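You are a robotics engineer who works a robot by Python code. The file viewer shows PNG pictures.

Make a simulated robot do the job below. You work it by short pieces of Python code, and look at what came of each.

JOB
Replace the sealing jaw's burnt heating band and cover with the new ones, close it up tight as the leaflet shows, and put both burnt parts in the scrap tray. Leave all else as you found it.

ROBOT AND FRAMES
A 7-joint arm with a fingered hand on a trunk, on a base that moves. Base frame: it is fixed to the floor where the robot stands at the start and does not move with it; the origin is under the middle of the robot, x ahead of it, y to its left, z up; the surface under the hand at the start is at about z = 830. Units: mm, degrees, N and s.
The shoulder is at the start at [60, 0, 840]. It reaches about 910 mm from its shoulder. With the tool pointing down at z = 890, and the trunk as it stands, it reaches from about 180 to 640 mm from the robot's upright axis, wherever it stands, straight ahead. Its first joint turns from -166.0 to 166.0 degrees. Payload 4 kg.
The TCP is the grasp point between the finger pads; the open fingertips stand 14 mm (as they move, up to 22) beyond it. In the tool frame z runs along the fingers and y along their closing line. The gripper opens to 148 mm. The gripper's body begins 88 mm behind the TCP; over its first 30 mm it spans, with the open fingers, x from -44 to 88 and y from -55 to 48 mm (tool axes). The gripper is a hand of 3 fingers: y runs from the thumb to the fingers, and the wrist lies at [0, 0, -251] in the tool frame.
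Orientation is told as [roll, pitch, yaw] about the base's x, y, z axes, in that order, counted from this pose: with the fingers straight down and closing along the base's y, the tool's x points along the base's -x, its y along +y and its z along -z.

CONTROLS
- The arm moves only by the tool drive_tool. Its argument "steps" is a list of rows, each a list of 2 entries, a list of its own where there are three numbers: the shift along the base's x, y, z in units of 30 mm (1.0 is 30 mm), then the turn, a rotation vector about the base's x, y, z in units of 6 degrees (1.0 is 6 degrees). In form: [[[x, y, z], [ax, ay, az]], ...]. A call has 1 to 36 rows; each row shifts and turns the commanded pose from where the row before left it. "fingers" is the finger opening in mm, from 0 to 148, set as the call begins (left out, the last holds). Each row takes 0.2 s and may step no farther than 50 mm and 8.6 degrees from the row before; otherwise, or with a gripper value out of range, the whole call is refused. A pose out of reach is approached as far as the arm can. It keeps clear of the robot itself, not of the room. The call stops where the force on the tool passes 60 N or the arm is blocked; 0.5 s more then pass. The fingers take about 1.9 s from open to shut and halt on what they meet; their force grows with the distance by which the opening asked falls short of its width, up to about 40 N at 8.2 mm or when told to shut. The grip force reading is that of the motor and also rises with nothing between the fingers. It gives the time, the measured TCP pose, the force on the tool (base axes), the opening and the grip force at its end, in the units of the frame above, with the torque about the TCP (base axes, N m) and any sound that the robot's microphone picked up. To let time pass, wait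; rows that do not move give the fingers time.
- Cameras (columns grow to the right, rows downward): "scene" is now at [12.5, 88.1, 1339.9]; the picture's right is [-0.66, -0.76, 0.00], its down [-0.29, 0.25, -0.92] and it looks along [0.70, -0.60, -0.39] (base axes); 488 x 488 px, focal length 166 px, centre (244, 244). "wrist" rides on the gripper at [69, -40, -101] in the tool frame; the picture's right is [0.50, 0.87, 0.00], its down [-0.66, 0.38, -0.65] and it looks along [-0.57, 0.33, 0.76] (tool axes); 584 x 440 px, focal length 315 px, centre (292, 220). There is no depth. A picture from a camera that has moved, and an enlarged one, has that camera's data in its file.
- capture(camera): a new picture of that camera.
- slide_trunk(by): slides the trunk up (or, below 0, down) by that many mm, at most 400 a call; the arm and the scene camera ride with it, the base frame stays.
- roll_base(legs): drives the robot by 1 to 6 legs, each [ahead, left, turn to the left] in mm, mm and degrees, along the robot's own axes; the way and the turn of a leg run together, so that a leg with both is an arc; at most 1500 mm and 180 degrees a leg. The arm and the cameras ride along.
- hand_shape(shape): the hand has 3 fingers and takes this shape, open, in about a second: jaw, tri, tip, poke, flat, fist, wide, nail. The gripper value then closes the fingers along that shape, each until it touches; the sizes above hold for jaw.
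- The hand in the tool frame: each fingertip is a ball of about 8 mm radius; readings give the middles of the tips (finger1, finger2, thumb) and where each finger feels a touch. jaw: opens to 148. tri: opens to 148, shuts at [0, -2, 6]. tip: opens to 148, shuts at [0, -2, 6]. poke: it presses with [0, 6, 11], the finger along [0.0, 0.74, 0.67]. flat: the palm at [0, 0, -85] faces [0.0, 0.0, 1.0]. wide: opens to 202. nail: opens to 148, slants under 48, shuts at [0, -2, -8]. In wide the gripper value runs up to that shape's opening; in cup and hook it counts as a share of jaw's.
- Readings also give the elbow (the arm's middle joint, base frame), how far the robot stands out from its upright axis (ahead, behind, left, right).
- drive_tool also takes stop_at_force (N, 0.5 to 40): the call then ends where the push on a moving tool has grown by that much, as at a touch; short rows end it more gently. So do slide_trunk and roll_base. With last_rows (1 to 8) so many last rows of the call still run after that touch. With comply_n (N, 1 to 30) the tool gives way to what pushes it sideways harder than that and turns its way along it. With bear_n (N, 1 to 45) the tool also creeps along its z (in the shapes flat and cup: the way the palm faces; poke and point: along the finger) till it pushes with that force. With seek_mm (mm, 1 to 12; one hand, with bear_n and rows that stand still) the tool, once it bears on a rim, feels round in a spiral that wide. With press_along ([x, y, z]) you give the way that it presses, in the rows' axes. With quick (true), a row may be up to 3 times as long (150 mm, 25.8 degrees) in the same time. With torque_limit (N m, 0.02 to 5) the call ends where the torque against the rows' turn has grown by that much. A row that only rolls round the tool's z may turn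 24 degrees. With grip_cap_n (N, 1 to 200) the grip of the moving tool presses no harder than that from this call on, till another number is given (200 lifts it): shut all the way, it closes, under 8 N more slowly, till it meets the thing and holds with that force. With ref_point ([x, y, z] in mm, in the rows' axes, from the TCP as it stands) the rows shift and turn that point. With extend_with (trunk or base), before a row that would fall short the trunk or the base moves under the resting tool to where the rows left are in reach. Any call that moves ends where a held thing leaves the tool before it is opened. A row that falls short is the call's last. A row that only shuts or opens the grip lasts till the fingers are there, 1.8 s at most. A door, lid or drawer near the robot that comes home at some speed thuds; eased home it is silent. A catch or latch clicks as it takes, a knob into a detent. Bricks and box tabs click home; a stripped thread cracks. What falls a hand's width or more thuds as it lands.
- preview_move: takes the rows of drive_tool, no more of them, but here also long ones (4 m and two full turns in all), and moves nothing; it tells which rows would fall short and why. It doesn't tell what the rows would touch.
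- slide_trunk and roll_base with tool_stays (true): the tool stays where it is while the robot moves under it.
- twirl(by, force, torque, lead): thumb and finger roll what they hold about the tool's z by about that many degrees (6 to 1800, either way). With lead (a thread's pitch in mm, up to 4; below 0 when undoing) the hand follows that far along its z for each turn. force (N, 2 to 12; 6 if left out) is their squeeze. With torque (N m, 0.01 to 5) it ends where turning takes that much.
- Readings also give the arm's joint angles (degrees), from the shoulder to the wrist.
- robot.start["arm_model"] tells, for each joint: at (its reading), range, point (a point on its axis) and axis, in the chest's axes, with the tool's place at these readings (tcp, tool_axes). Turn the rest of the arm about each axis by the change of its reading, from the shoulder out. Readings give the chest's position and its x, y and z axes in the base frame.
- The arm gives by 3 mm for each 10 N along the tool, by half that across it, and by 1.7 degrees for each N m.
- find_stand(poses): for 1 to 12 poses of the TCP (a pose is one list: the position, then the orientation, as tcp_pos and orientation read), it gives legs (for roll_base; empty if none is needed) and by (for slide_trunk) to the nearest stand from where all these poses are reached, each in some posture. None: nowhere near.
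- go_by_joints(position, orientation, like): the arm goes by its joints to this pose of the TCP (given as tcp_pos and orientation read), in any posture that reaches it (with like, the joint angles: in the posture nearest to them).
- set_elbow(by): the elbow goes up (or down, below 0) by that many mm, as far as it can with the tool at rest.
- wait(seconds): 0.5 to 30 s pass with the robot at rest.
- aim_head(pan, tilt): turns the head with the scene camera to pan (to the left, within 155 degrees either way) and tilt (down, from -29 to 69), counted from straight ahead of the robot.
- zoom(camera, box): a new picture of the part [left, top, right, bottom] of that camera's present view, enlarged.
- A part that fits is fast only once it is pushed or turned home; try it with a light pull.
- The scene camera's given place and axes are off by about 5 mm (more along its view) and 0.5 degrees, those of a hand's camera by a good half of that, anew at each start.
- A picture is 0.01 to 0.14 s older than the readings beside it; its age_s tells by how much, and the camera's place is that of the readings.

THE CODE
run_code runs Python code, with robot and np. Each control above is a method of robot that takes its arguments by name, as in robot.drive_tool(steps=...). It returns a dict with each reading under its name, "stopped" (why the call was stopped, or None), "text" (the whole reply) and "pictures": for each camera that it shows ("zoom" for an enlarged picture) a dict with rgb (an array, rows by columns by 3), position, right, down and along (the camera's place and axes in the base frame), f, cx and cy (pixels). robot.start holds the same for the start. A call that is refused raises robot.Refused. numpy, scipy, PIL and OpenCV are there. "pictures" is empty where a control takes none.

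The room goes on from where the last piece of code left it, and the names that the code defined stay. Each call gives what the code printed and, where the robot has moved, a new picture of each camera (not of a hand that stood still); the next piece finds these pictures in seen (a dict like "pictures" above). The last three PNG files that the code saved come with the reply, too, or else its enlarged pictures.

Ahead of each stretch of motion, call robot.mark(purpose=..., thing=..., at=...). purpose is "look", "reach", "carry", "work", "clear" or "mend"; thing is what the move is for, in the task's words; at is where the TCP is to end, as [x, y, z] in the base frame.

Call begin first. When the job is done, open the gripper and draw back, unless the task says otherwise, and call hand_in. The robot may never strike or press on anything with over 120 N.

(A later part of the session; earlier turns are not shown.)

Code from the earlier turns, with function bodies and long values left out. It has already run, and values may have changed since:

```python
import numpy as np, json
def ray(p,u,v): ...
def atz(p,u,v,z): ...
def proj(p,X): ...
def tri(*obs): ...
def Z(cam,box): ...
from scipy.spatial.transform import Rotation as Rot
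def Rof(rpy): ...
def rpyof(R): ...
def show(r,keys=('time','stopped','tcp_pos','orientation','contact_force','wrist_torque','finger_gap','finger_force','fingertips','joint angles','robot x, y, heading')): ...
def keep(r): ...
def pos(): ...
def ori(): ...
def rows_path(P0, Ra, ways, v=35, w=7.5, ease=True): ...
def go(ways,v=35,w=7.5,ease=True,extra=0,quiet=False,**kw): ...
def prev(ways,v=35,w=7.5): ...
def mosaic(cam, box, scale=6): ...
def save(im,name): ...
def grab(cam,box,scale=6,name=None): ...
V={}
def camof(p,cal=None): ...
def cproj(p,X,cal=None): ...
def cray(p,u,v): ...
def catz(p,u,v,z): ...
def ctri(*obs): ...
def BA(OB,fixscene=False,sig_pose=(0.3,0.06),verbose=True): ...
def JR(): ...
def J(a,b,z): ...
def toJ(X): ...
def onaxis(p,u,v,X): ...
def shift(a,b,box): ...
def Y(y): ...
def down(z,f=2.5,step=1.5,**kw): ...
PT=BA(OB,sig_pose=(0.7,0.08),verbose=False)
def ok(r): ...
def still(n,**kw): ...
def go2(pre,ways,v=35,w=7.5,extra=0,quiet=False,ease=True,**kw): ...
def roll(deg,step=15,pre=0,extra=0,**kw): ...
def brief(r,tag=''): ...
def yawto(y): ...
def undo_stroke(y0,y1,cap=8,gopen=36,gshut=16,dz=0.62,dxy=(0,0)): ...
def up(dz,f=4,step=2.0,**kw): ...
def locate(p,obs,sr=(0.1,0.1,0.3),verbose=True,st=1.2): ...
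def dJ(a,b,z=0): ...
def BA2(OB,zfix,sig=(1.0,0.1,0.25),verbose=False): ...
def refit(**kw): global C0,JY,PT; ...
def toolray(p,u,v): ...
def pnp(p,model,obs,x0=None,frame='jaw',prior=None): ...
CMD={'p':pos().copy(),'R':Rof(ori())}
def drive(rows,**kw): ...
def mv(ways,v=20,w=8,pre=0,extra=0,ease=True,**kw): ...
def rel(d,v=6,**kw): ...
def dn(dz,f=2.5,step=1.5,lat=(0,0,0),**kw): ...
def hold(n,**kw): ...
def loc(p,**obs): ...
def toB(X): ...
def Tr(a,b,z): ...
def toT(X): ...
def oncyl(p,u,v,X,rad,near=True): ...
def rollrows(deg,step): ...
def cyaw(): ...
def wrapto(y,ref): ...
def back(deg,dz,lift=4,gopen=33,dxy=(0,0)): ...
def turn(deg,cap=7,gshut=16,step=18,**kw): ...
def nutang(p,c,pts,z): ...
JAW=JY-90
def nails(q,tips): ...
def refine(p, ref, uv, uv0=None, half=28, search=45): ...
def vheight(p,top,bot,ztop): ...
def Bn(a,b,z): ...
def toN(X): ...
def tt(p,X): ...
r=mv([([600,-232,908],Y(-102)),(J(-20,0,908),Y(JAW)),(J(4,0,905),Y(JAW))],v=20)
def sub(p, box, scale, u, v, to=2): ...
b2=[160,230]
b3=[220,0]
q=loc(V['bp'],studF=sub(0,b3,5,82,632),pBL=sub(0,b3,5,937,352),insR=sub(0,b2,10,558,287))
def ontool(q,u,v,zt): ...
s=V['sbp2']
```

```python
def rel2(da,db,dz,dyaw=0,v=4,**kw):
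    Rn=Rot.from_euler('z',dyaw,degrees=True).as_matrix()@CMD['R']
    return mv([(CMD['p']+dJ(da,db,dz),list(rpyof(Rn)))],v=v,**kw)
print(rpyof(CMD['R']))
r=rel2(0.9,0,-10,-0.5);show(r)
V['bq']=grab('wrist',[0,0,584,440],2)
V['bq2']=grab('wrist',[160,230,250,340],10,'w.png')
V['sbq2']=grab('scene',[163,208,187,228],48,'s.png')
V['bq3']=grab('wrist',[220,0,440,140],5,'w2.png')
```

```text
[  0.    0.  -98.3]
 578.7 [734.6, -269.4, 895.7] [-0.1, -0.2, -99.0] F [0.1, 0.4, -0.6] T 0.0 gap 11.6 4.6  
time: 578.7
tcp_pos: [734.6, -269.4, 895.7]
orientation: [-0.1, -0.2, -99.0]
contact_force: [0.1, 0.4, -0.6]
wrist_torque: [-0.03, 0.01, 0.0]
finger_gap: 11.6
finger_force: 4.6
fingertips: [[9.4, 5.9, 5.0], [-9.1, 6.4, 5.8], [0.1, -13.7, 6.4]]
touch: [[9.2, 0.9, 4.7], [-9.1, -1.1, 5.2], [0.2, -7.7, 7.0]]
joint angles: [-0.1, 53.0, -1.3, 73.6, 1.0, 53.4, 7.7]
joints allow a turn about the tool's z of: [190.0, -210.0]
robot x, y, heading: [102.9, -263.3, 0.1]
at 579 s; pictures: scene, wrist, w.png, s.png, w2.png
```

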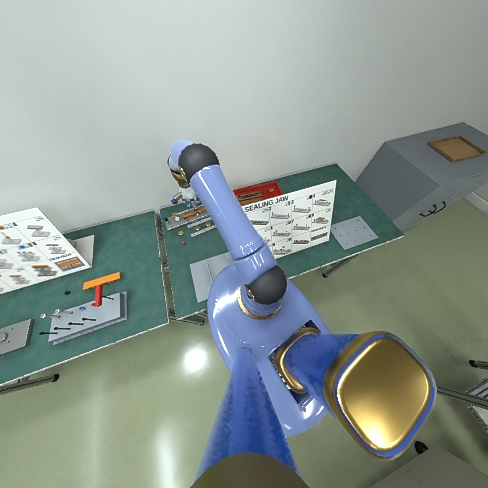

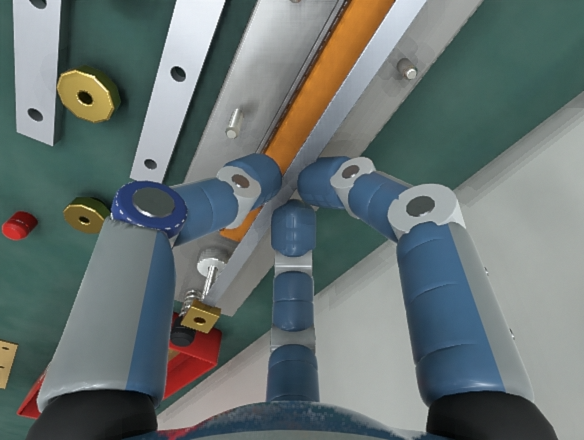

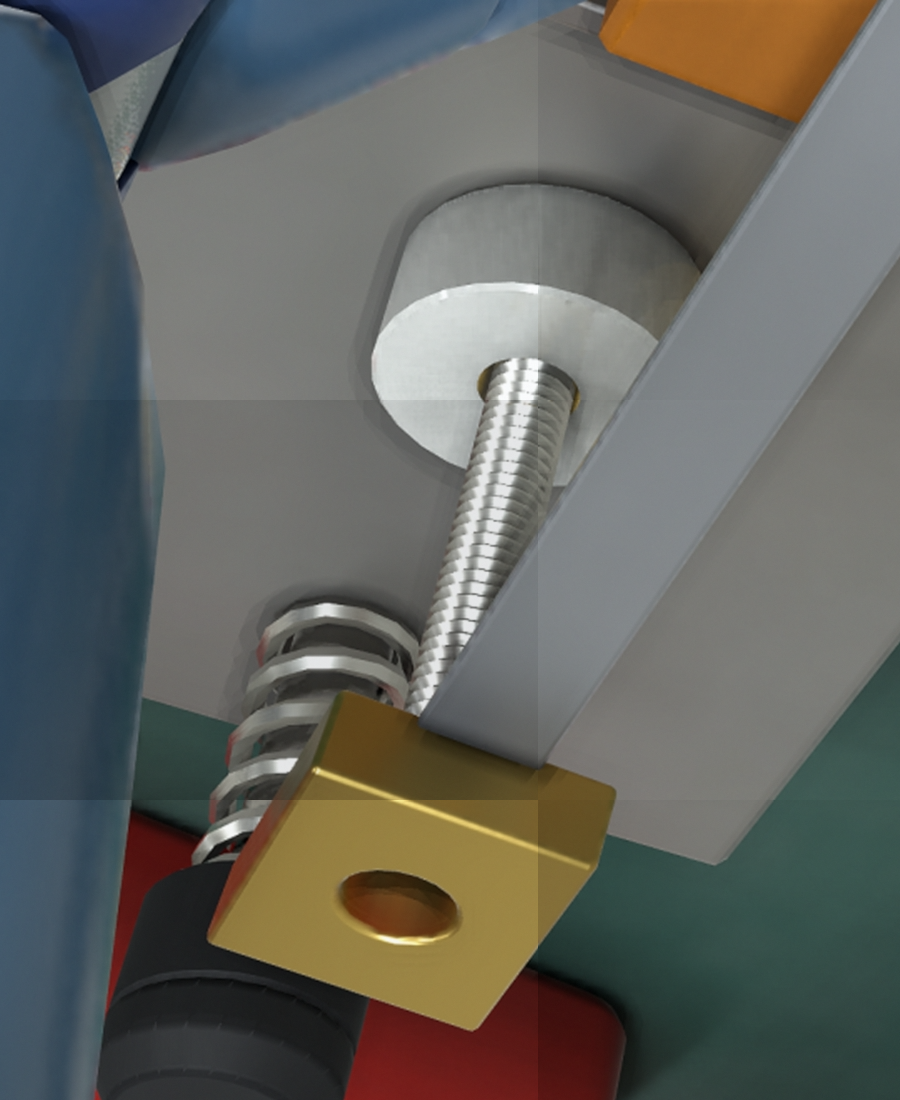

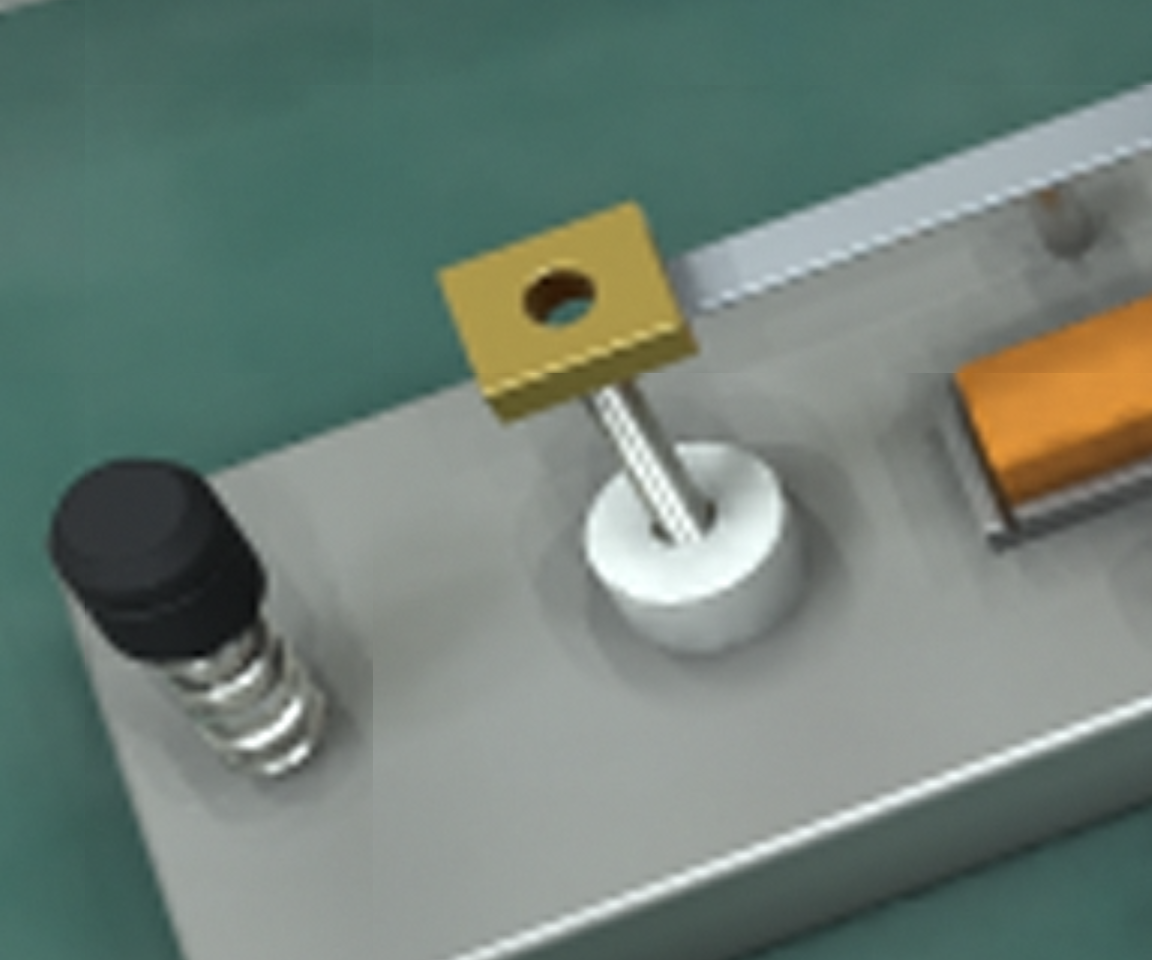

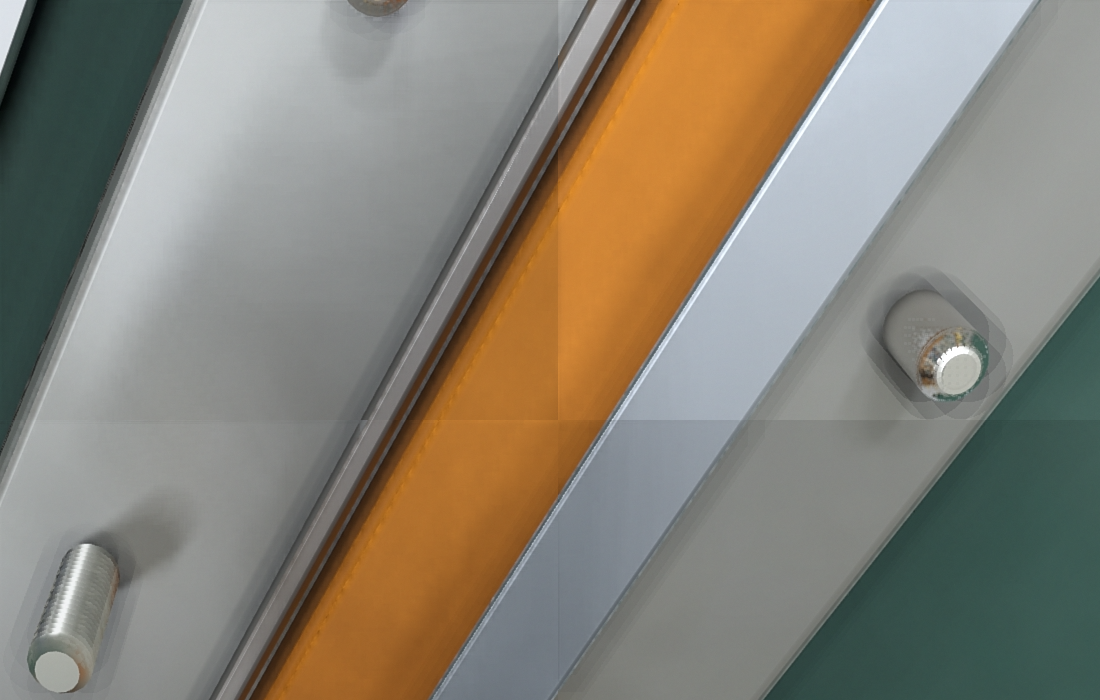

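```python
q=loc(V['bq'],studF=sub(0,b3,5,56,672),pBL=sub(0,b3,5,958,371),insR=sub(0,b2,10,528,389))
for zt in (0,):
    X=ontool(q,*sub(0,b2,10,398,906),zt);print('eyeR',zt,toJ(X),q['R'].T@(X-q['TCP']))
for zt in (5.2,):
  for uv,b,sc in [((876,0),b3,5),((1036,0),b3,5),((434,700),b3,5),((553,700),b3,5),((422,722),b2,10),((547,764),b2,10)]:
    X=ontool(q,*sub(0,b,sc,*uv),zt);print(zt,toJ(X))
s=V['sbq2']
for z in (894,895,896): print('eyeL',toJ(catz(s,559,297,z)))
```

```text
shift [-0.31, 0.51, -0.94, -0.0, 0.0, 0.14] res [0.2, -0.1, -0.4, -0.3, 0.4, 0.0] 
 true tcp (jaw) [  3.3  -1.  894.8] rpy [ -0.1  -0.2 -98.9]
 true - cmd (jaw axes) [-1.6 -1.  -0.2]
eyeR 0 [   0.3 -110.   895.1] [-109.1   -1.8    0. ]
5.2 [ -3.6  73.5 889.3]
5.2 [  4.4  78.  889.3]
5.2 [ -3.2  23.5 889.5]
5.2 [  4.7  27.9 889.5]
5.2 [ -3.3 -98.5 889.9]
5.2 [  4.8 -98.9 889.9]
eyeL [  2.  108.4 894. ]
eyeL [  1.1 108.3 895. ]
eyeL [  0.1 108.2 896. ]
at 579 s; pictures: none, as the robot has not moved
```

```python
r=dn(12,f=3,step=2,lat=dJ(-0.4,0,0))
V['br2']=grab('wrist',[160,230,250,340],10,'w.png')
V['sbr2']=grab('scene',[163,208,187,228],48,'s.png')
```

```text
time: 580.4
tcp_pos: [736.1, -267.8, 883.8]
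orientation: [-0.1, -0.2, -99.0]
contact_force: [0.1, -0.2, -0.7]
wrist_torque: [-0.01, -0.02, -0.05]
finger_gap: 11.6
finger_force: 4.6
fingertips: [[9.4, 5.9, 5.0], [-9.1, 6.4, 5.8], [0.1, -13.7, 6.4]]
touch: [[8.5, -0.5, 5.6], [-8.9, 0.1, 5.2], [1.1, -8.6, 6.6]]
joint angles: [-0.1, 54.3, -1.3, 73.8, 1.0, 52.0, 7.7]
joints allow a turn about the tool's z of: [190.0, -210.0]
robot x, y, heading: [102.9, -263.3, 0.1]
at 580 s; pictures: scene, wrist, w.png, s.png
```

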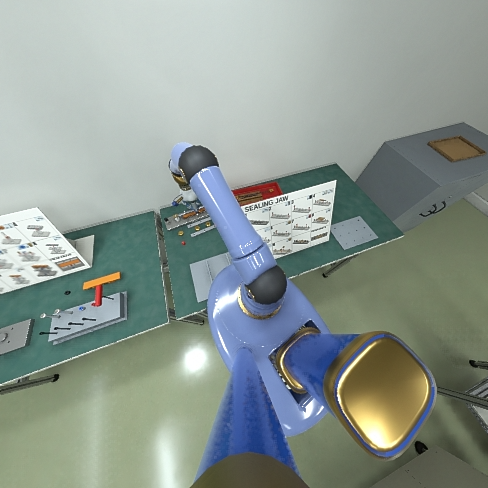

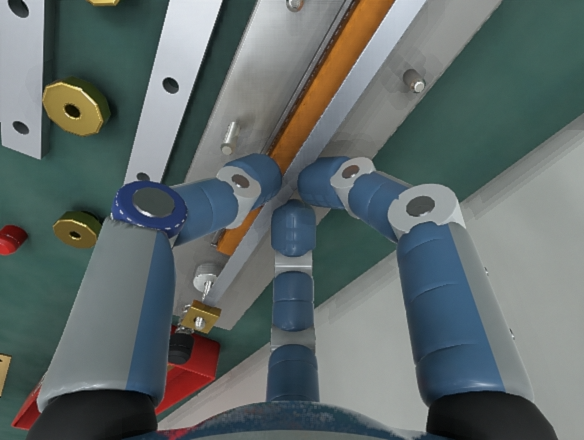

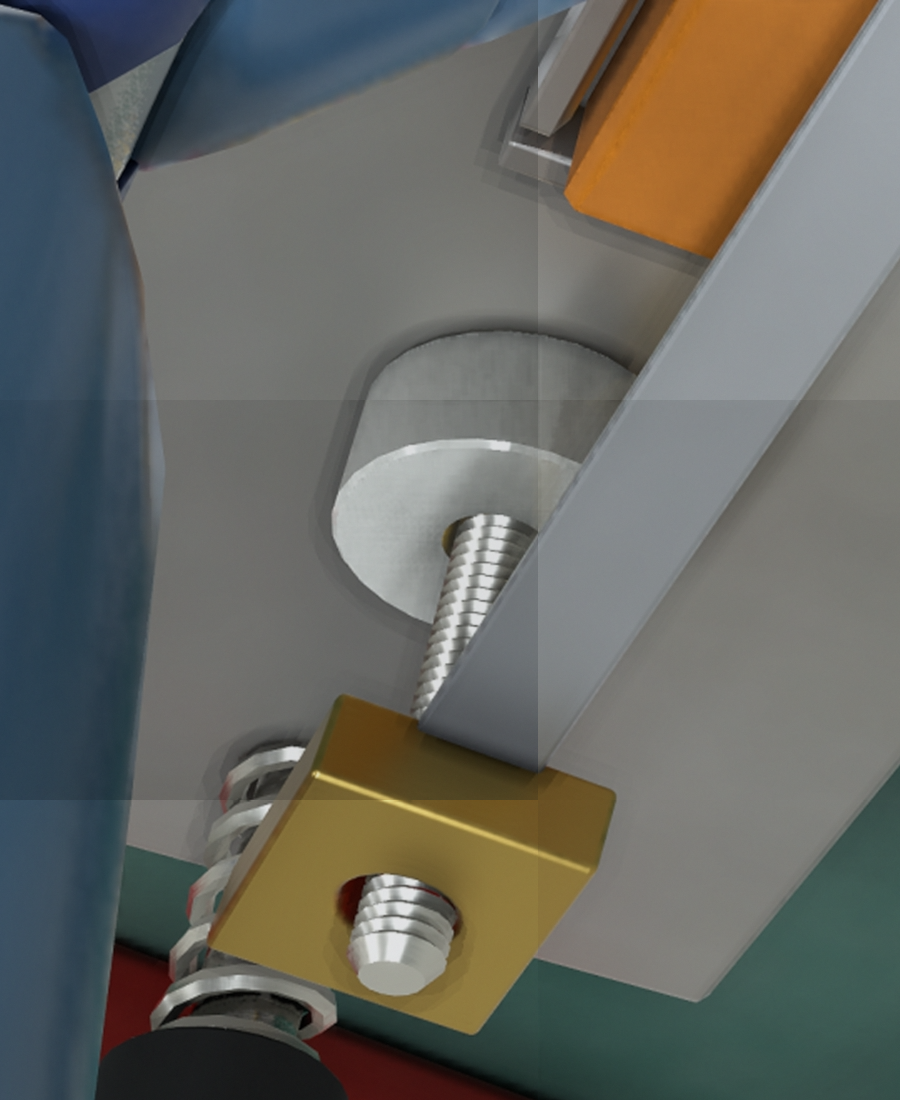

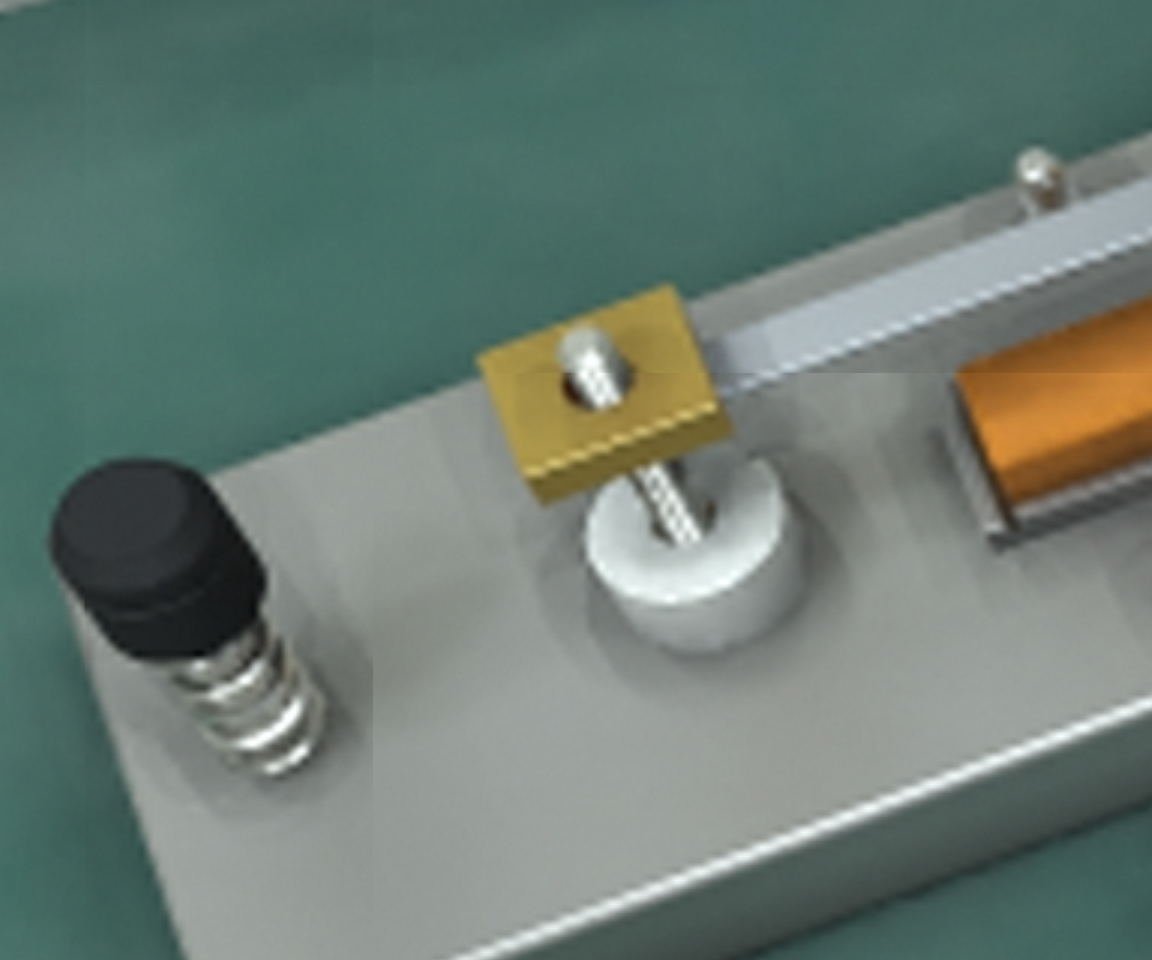

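```python
r=dn(12,f=2.5,step=2)
print(toJ(pos()))
```

```text
time: 581.9
tcp_pos: [736.0, -269.3, 870.4]
orientation: [-0.1, -0.2, -99.0]
contact_force: [1.0, -0.4, -0.2]
wrist_torque: [0.0, -0.02, 0.0]
finger_gap: 11.6
finger_force: 4.9
fingertips: [[9.4, 5.9, 5.0], [-9.1, 6.4, 5.8], [0.1, -13.7, 6.4]]
touch: [[9.4, -0.6, 4.4], [-9.4, -0.7, 5.2], [-0.3, -7.9, 6.4]]
joint angles: [-0.1, 55.6, -1.3, 73.6, 1.1, 51.0, 7.7]
joints allow a turn about the tool's z of: [190.0, -210.0]
robot x, y, heading: [102.9, -263.3, 0.1]
[  5.   -1.1 870.4]
at 582 s; pictures: scene, wrist
```

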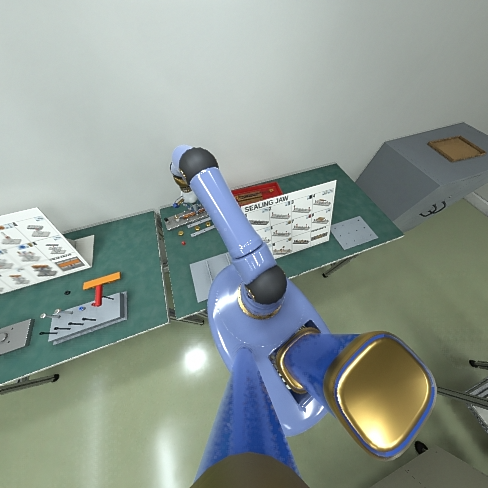

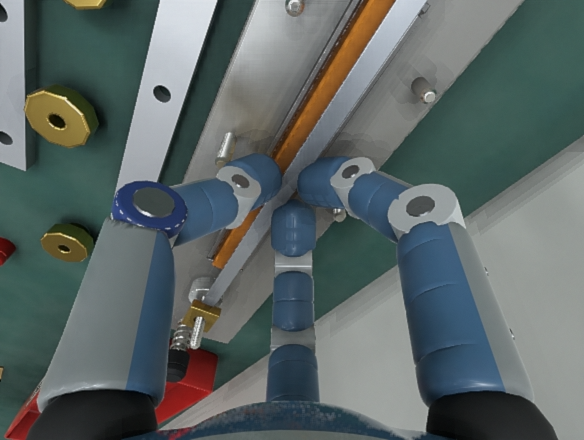

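```python
qq=locate(V['bp'],[(PT['studF'],)+sub(0,b3,5,82,632),(PT['pBL'],)+sub(0,b3,5,937,352),(PT['insR'],)+sub(0,b2,10,558,287)],verbose=False)
print('nutR',catz(qq,184,420,846.3),'nutF',catz(qq,194,182,846.3),'capR',catz(qq,49,441,846))
print('nutL',catz(V['sbp'],373,862,846.3),'nutB',catz(V['sbp'],667,770,846.3),'nutF',catz(V['sbp'],863,696,846.3))
NR=catz(qq,184,420,846.3)
robot.mark(purpose='clear',thing='new band',at=list(map(float,J(4,0,905))))
r=hold(2,fingers=19)
r=ok(mv([(CMD['p']+[0,0,30],None)],v=12))
V['bs']=grab('wrist',[0,0,584,440],2,'w.png')
V['sbs']=grab('scene',[160,185,220,240],18,'s.png')
```

```text
nutR [ 628.2 -368.4  846.3] nutF [ 632.5 -282.2  846.3] capR [ 583.9 -396.6  846. ]
nutL [ 661.8 -137.5  846.3] nutB [ 641.7 -222.   846.3] nutF [ 632.  -282.2  846.3]
time: 583.3
tcp_pos: [736.1, -269.3, 870.9]
orientation: [-0.1, -0.2, -99.0]
contact_force: [0.2, 0.6, 1.2]
mean force: [-0.01, 0.23, -0.18]
wrist_torque: [0.01, 0.01, 0.0]
finger_gap: 17.6
finger_force: 0.0
fingertips: [[14.4, 8.2, 5.7], [-14.2, 9.0, 6.2], [0.2, -17.1, 5.9]]
joint angles: [-0.1, 55.5, -1.3, 73.6, 1.1, 51.0, 7.7]
joints allow a turn about the tool's z of: [190.0, -210.0]
robot x, y, heading: [102.9, -263.3, 0.1]
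 584.5 [734.7, -267.4, 900.2] [0.0, -0.2, -99.0] F [-1.2, 1.0, 0.3] T 0.0 gap 17.7 0.2
at 584 s; pictures: scene, wrist, w.png, s.png
```

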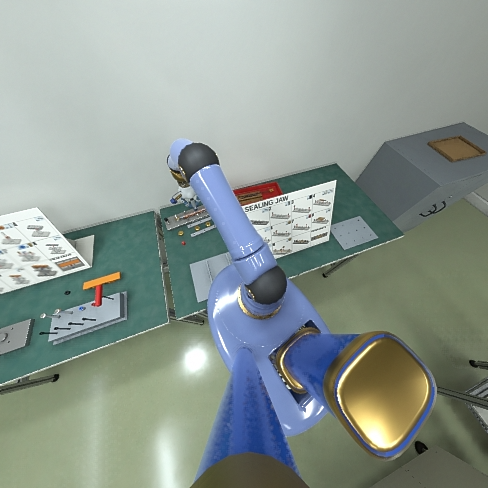

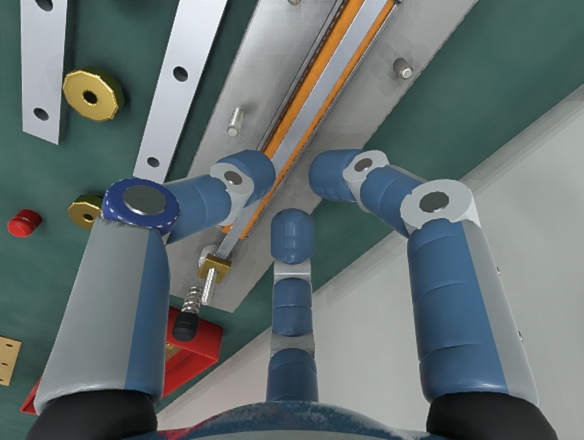

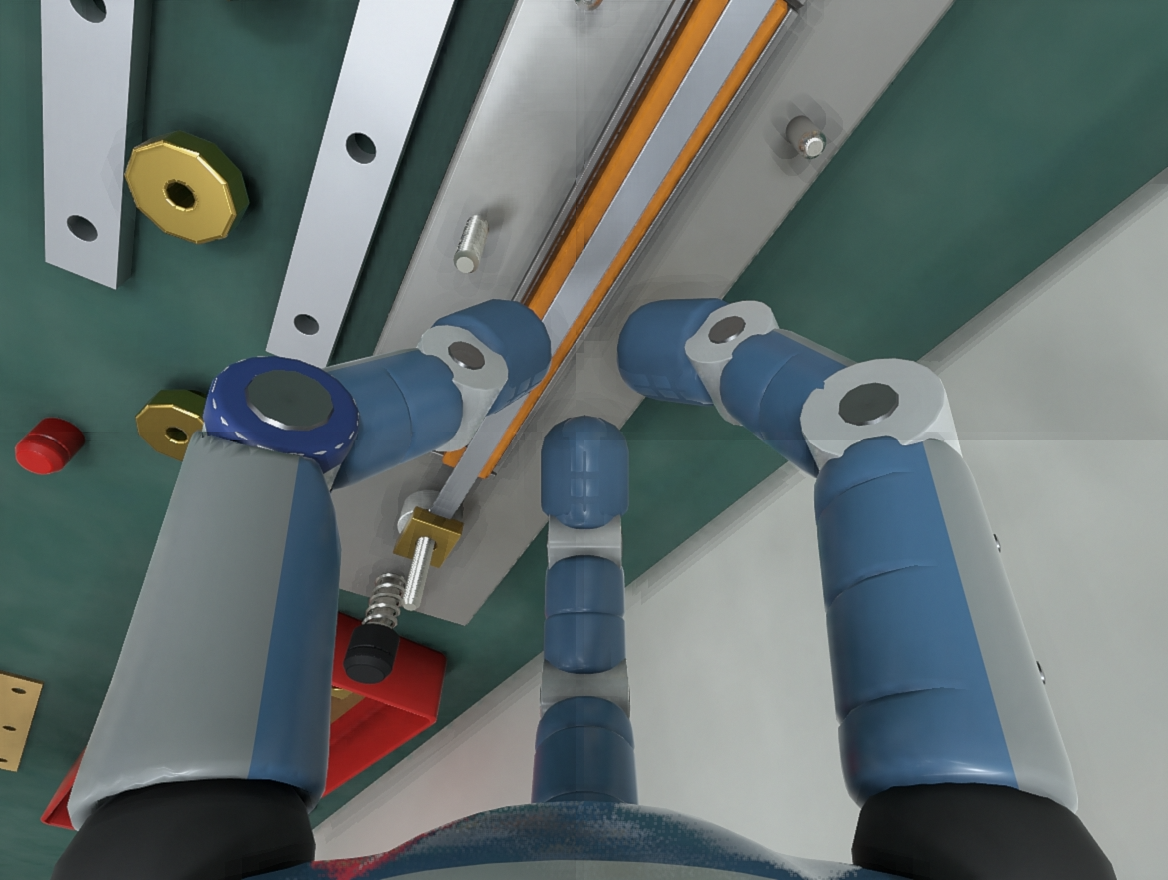

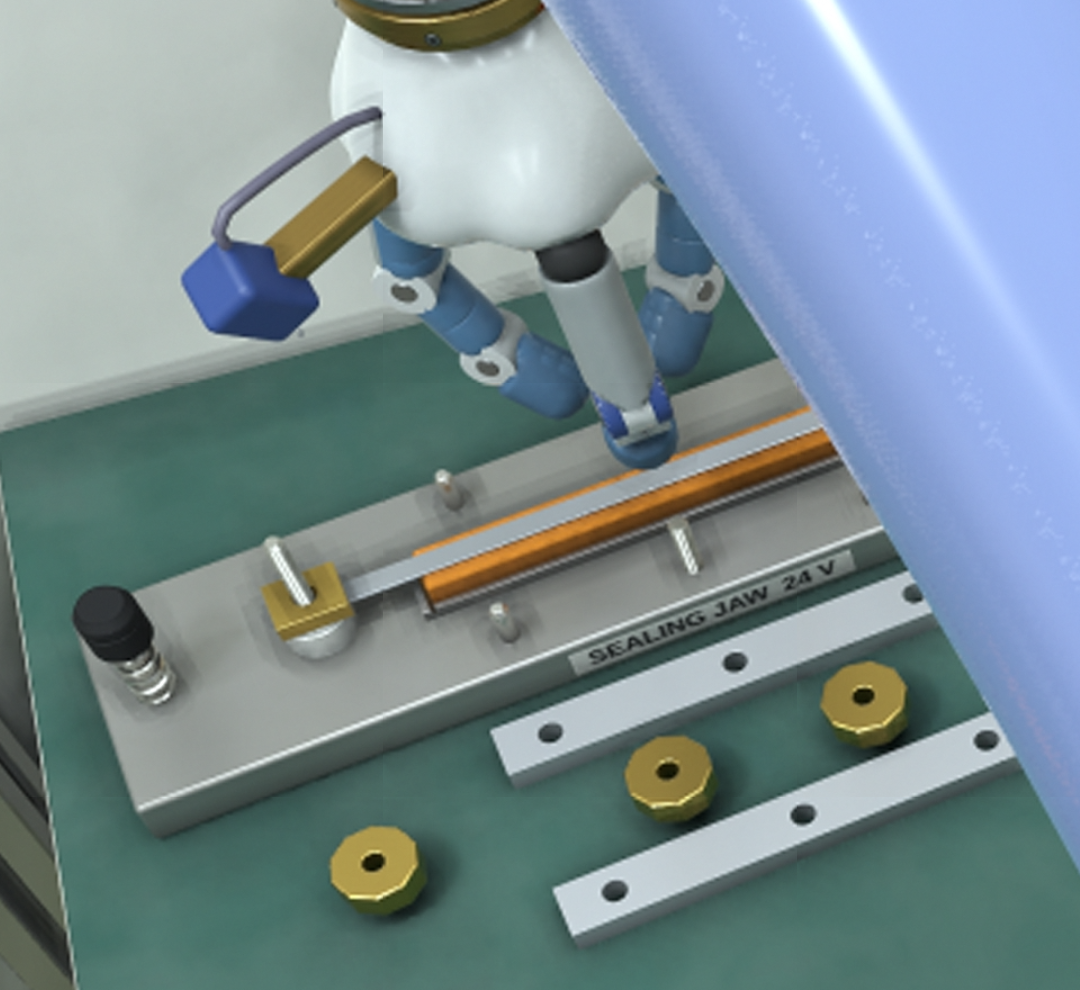

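```python
s=V['sbs']
print([toJ(catz(s,u,v,861)) for u,v in [(261,587),(331,562),(349,602),(278,628)]])
robot.mark(purpose='reach',thing='right terminal nut',at=[628.0,-368.2,846.8])
r=ok(mv([([650,-345,897],Y(-50)),([628.0,-368.2,880],Y(-28)),([628.0,-368.2,846.8],Y(-28))],v=16,fingers=42));
r=hold(4,fingers=16,grip_cap_n=7)
V['bt']=grab('wrist',[190,110,400,280],5,'w.png')
```

```text
[array([ 10.7, 119.3, 861. ]), array([ 10.4,  98. , 861. ]), array([ -6.5,  97.3, 861. ]), array([ -6.3, 118.9, 861. ])]
 587.8 [627.6, -367.8, 847.2] [0.1, 0.1, -28.2] F [0.1, -0.3, 0.7] T -0.02 gap 41.8 0.0  
time: 589.2
tcp_pos: [627.8, -367.9, 847.3]
orientation: [0.1, 0.1, -28.2]
contact_force: [0.5, 1.2, 0.0]
mean force: [0.28, 0.06, 0.05]
wrist_torque: [0.02, -0.02, -0.01]
finger_gap: 24.5
finger_force: 7.1
fingertips: [[16.8, 9.2, 5.1], [-16.3, 8.9, 5.8], [0.5, -18.0, 4.8]]
touch: [[10.8, 6.8, 4.6], [-10.7, 7.9, 5.6], [1.3, -12.1, 4.9]]
joint angles: [23.6, 46.5, 13.8, 100.7, -17.4, 34.9, -61.4]
joints allow a turn about the tool's z of: [290.0, -140.0]
robot x, y, heading: [102.9, -263.3, 0.1]
at 589 s; pictures: scene, wrist, w.png
```

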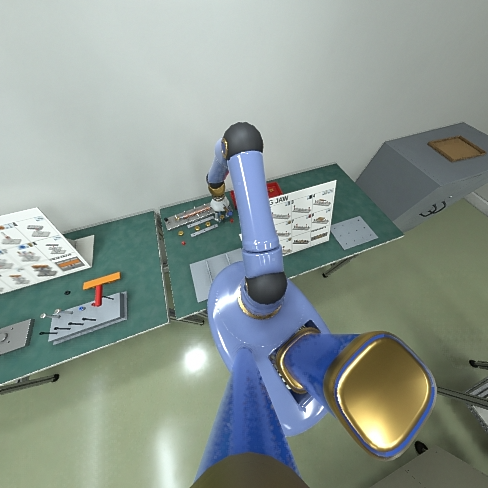

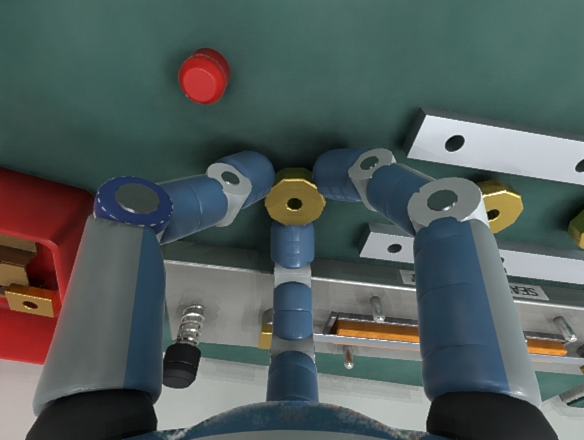

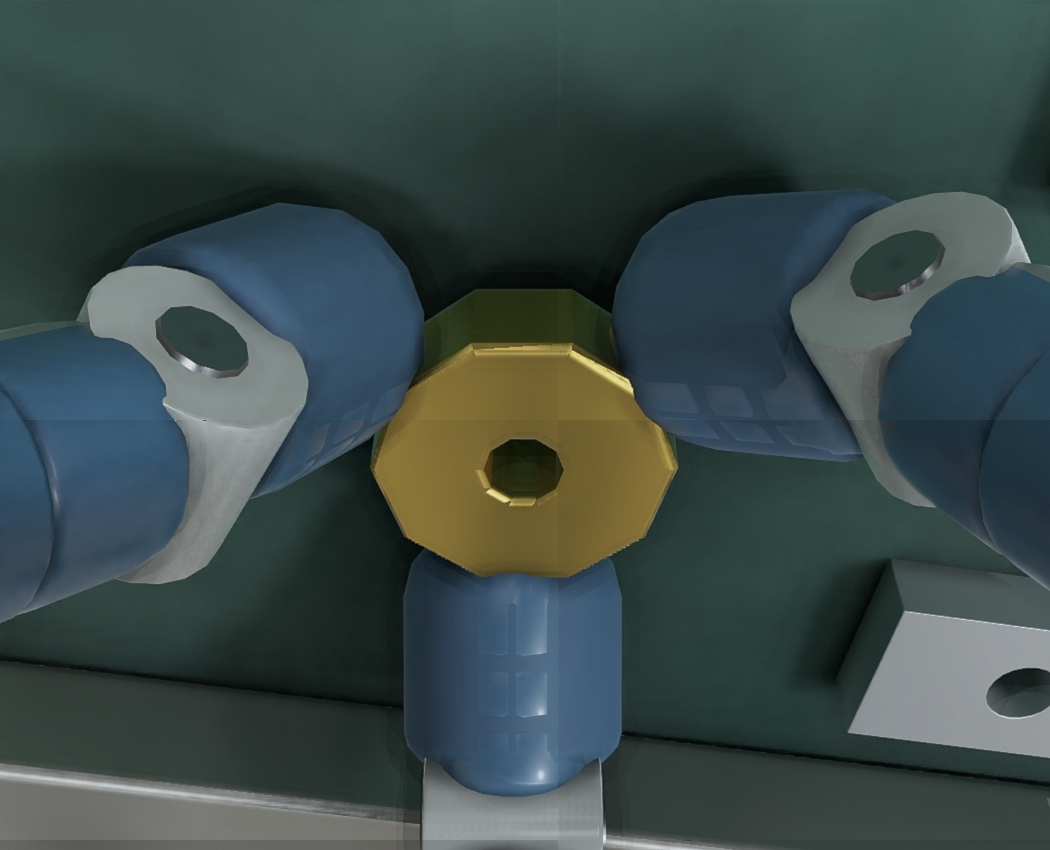

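```python
def intool(p,u,v,zt):
    o,d=cray(p,u,v);Rt=Rof(p['ori']);n=Rt[:,2];t=(zt-(o-p['tcp'])@n)/(d@n);return Rt.T@(o+t*d-p['tcp'])
print(intool(V['bt'],524,470,0.7), catz(V['bt'],524,470,846.3))
SR=J(0,-108.2,0);SL=J(0,108.2,0)
def at(P,z,d=(0,0)): return np.array([P[0]+d[0],P[1]+d[1],z])
robot.mark(purpose='carry',thing='right terminal nut',at=list(map(float,at(SR,883.5))))
r=ok(mv([(CMD['p']+[0,0,25],Y(-22)),([660,-370,908],Y(10)),(at(SR,912),Y(45)),(at(SR,909),Y(48))],v=14));show(r)
V['bu']=grab('wrist',[0,0,584,440],2,'w.png')
V['bu2']=grab('wrist',[240,110,350,240],8,'w2.png')
```

```text
[0.  0.3 0.7] [ 628.2 -367.6  846.3]
 592.2 [714.5, -375.4, 908.0] [0.0, 0.0, 47.8] F [0.0, 0.1, -0.7] T -0.02 gap 24.6 7.1  
time: 592.2
tcp_pos: [714.5, -375.4, 908.0]
orientation: [0.0, 0.0, 47.8]
contact_force: [0.0, 0.1, -0.7]
wrist_torque: [0.02, 0.04, -0.02]
finger_gap: 24.6
finger_force: 7.1
fingertips: [[16.8, 9.2, 5.1], [-16.3, 9.5, 5.5], [0.5, -18.0, 4.8]]
touch: [[10.9, 5.8, 5.1], [-10.4, 8.2, 4.6], [0.1, -11.9, 5.4]]
joint angles: [31.4, 54.9, 33.4, 76.7, -32.2, 57.7, -129.9]
joints allow a turn about the tool's z of: [350.0, -50.0]
robot x, y, heading: [102.9, -263.3, 0.1]
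at 592 s; pictures: scene, wrist, w.png, w2.png
```

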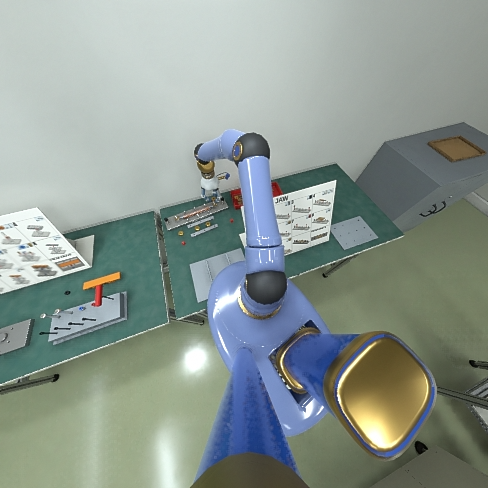

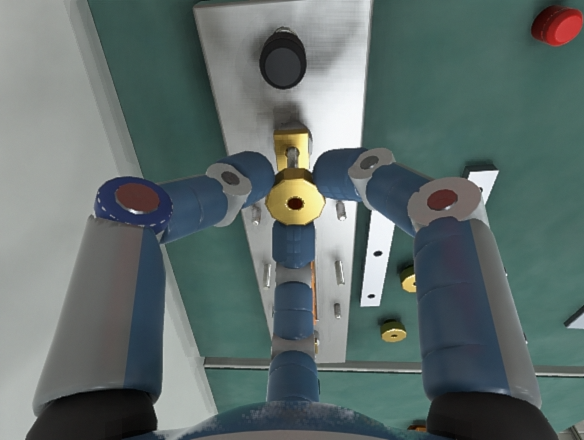

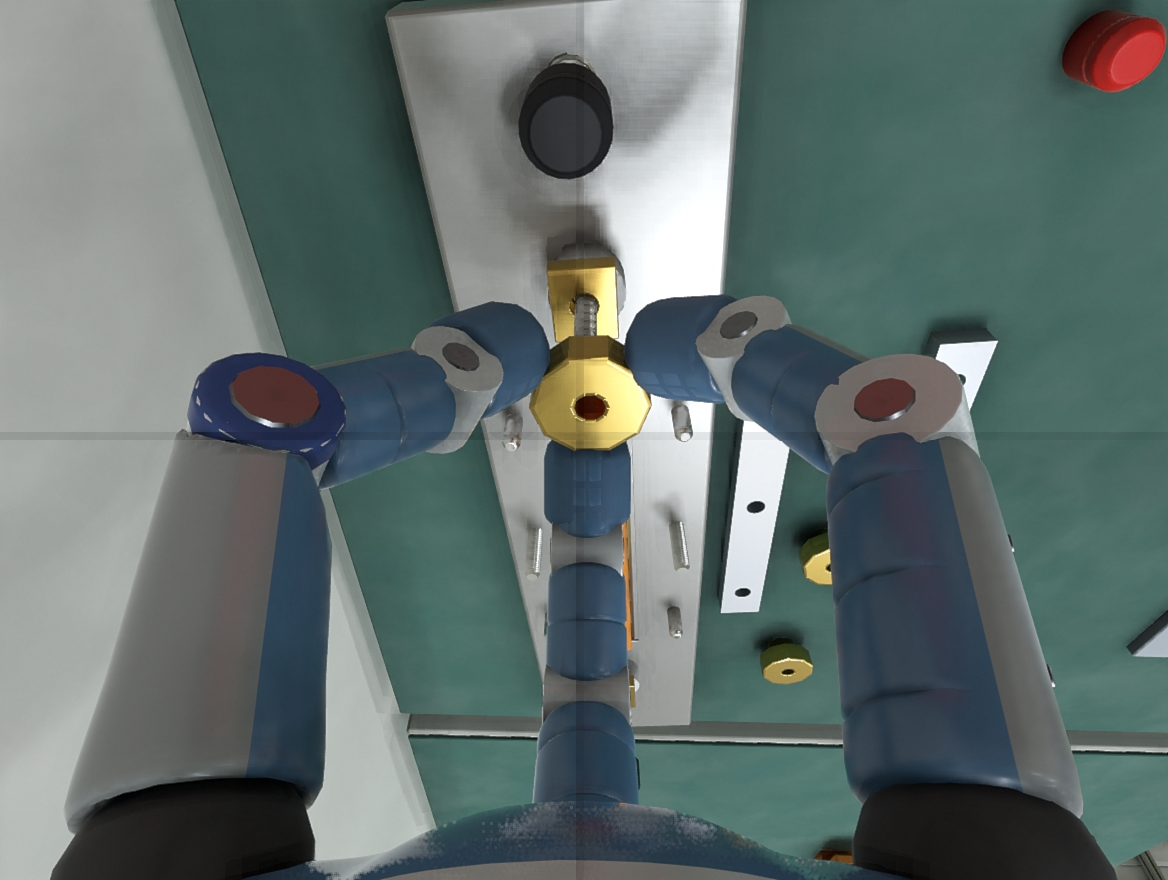

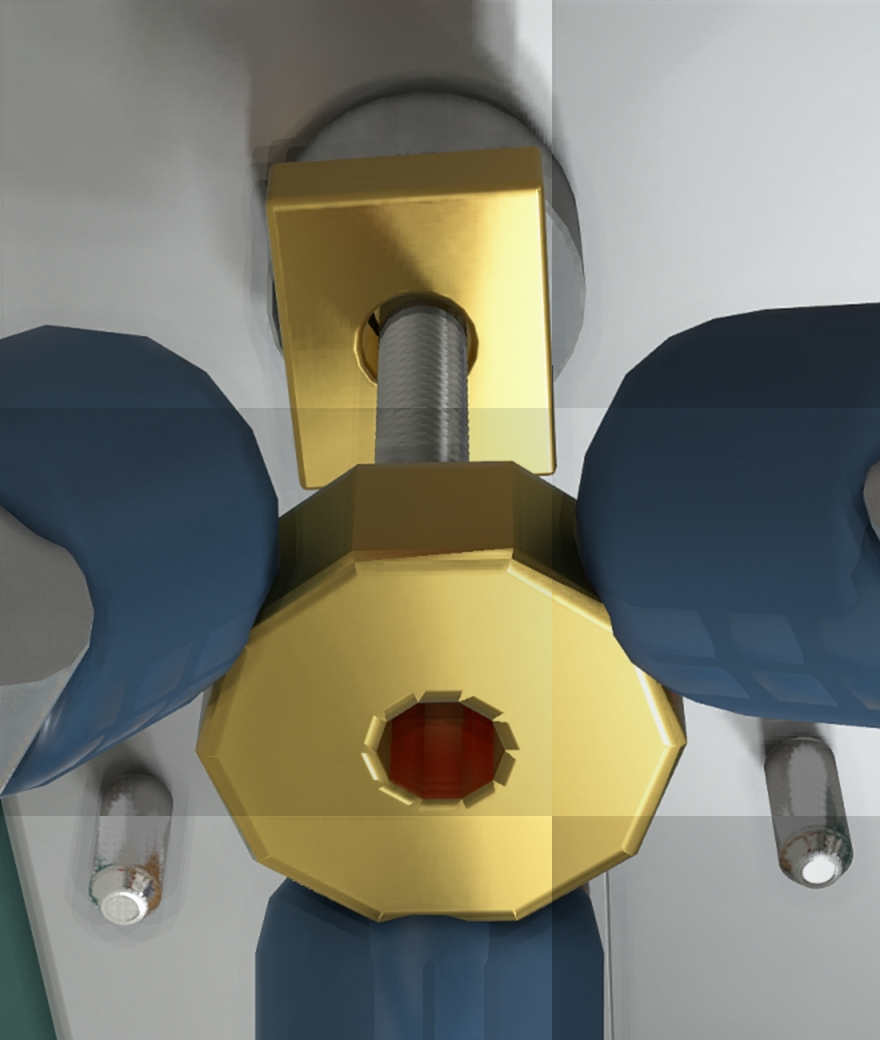

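```python
bb=[240,110]
q=loc(V['bu'],blkR=(566,133),pBR=sub(0,bb,8,122,907),pFR=sub(0,bb,8,820,868),studF=(683,568),studB=(533,575))
u,v=sub(0,bb,8,441,747)
for zt in (0,0.7,1.4):
    X=ontool(q,u,v,zt);print('nut top',toJ(X),q['R'].T@(X-q['TCP']))
o,_=camof(q);print('cam in tool',q['R'].T@(o-q['TCP']))
print('stud at 861 proj',cproj(q,J(0,-108.2,861)),sub(0,bb,8,423,345),' at 875',cproj(q,J(0,-108.2,878)),sub(0,bb,8,422,460))
for k in ['bt','bq','bp','bo','bl','bk']:
    p=V[k];o,_=camof(p);print(k,Rof(p['ori']).T@(o-p['tcp']))
```

```text
shift [-0.33, -0.52, 0.03, 0.01, 0.0, -0.43] res [0.5, -0.0, 0.9, -1.2, 0.0, -0.7, -0.7, 1.4, -1.1, 0.5] 
 true tcp (jaw) [  -1.3 -109.8  908. ] rpy [ 0.  -0.  47.4]
 true - cmd (jaw axes) [-1.3 -1.6 -1. ]
nut top [  -1.2 -110.5  908. ] [ 0.6 -0.4  0. ]
nut top [  -1.2 -110.   907.3] [ 0.1 -0.2  0.7]
nut top [  -1.2 -109.4  906.6] [-0.3  0.1  1.4]
cam in tool [  71.2  -42.  -104.6]
stud at 861 proj [585.6 305.5] (585.375, 305.875)  at 875 [585.3 339.5] (585.125, 334.625)
bt [  71.1  -41.2 -103.7]
bq [  70.4  -39.  -104.8]
bp [  71.4  -39.4 -104.1]
bo [  70.7  -39.7 -104.1]
bl [  71.3  -39.7 -103.7]
bk [  69.1  -41.1 -104.6]
at 592 s; pictures: none, as the robot has not moved
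```

```python
r=dn(30,f=3,step=2,lat=dJ(1.1,1.7,0))
print(toJ(pos()),toJ(CMD['p']))
V['bv']=grab('wrist',[0,0,584,440],2)
V['bv2']=grab('wrist',[240,110,350,240],8,'w2.png')
```

```text
time: 596.0
tcp_pos: [718.1, -374.6, 881.4]
orientation: [0.0, 0.0, 47.8]
contact_force: [-0.9, -1.5, 0.0]
wrist_torque: [-0.03, 0.04, -0.03]
finger_gap: 24.0
finger_force: 6.7
fingertips: [[16.8, 9.2, 5.1], [-15.9, 9.2, 5.2], [0.5, -18.0, 4.8]]
touch: [[10.4, 7.5, 4.9], [-10.0, 6.4, 5.8], [1.1, -11.5, 5.0]]
joint angles: [30.4, 57.5, 32.2, 76.5, -33.2, 55.3, -129.2]
joints allow a turn about the tool's z of: [350.0, -50.0]
robot x, y, heading: [102.9, -263.3, 0.1]
stopped in row 16: the force on the tool changed by as much as was asked; the commanded pose now lies on the row's line, as far along as the tool got
[   2.4 -107.9  881.4] [   1.1 -106.5  881.4]
at 596 s; pictures: scene, wrist, w2.png
```

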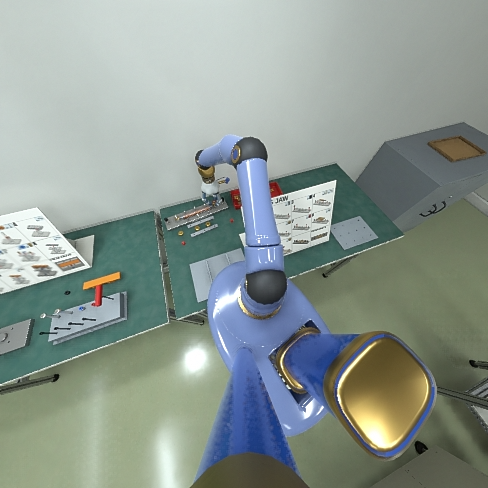

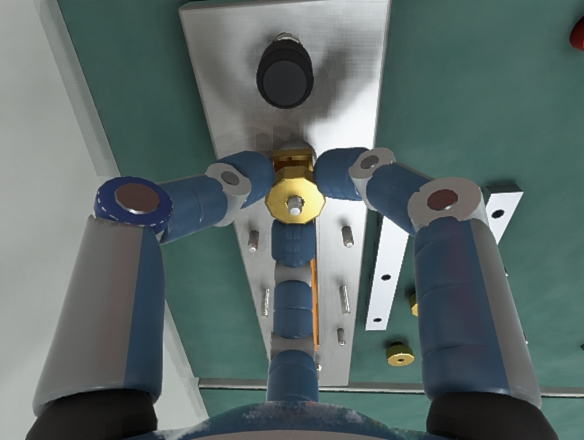

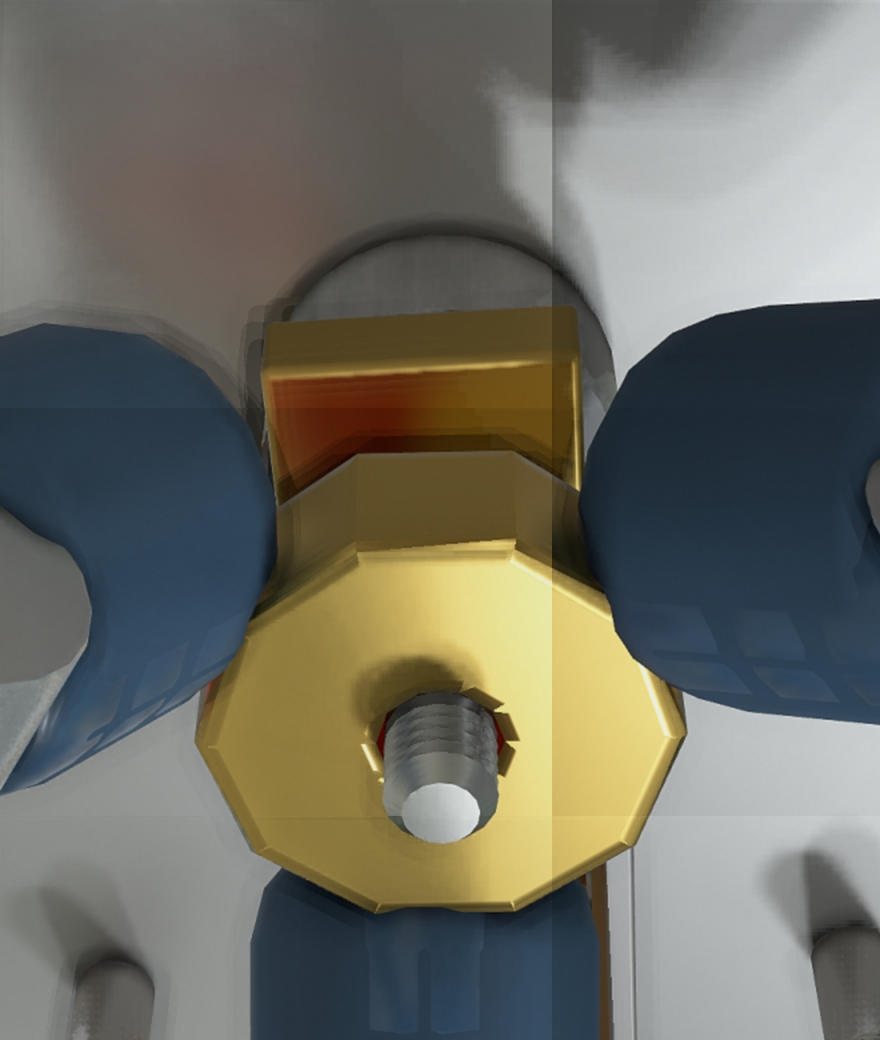

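```python
robot.mark(purpose='work',thing='right terminal nut',at=list(map(float,at(SR,879.3))))
r=drive([[list(dJ(-0.5,-0.6,-0.6)/30),[0,0,0]]]+rollrows(-223,18),torque_limit=0.2);brief(r,'turn');print(r['finger_gap'],r.get('touch'))
V['bw2']=grab('wrist',[240,110,350,240],8,'w2.png')
print(toJ(pos()),toJ(CMD['p']),cyaw())
```

```text
turn 599.5 [716.1, -373.0, 882.3] [0.1, 0.1, -175.4] F [-1.0, 2.7, 0.9] T 0.04 gap 24.7 6.8  
24.7 [[10.6, 6.7, 4.8], [-10.3, 6.5, 4.1], [-0.7, -12.5, 5.4]]
[   0.2 -106.6  882.3] [   0.6 -107.1  880.8] -174.99999999999991
at 599 s; pictures: scene, wrist, w2.png
```

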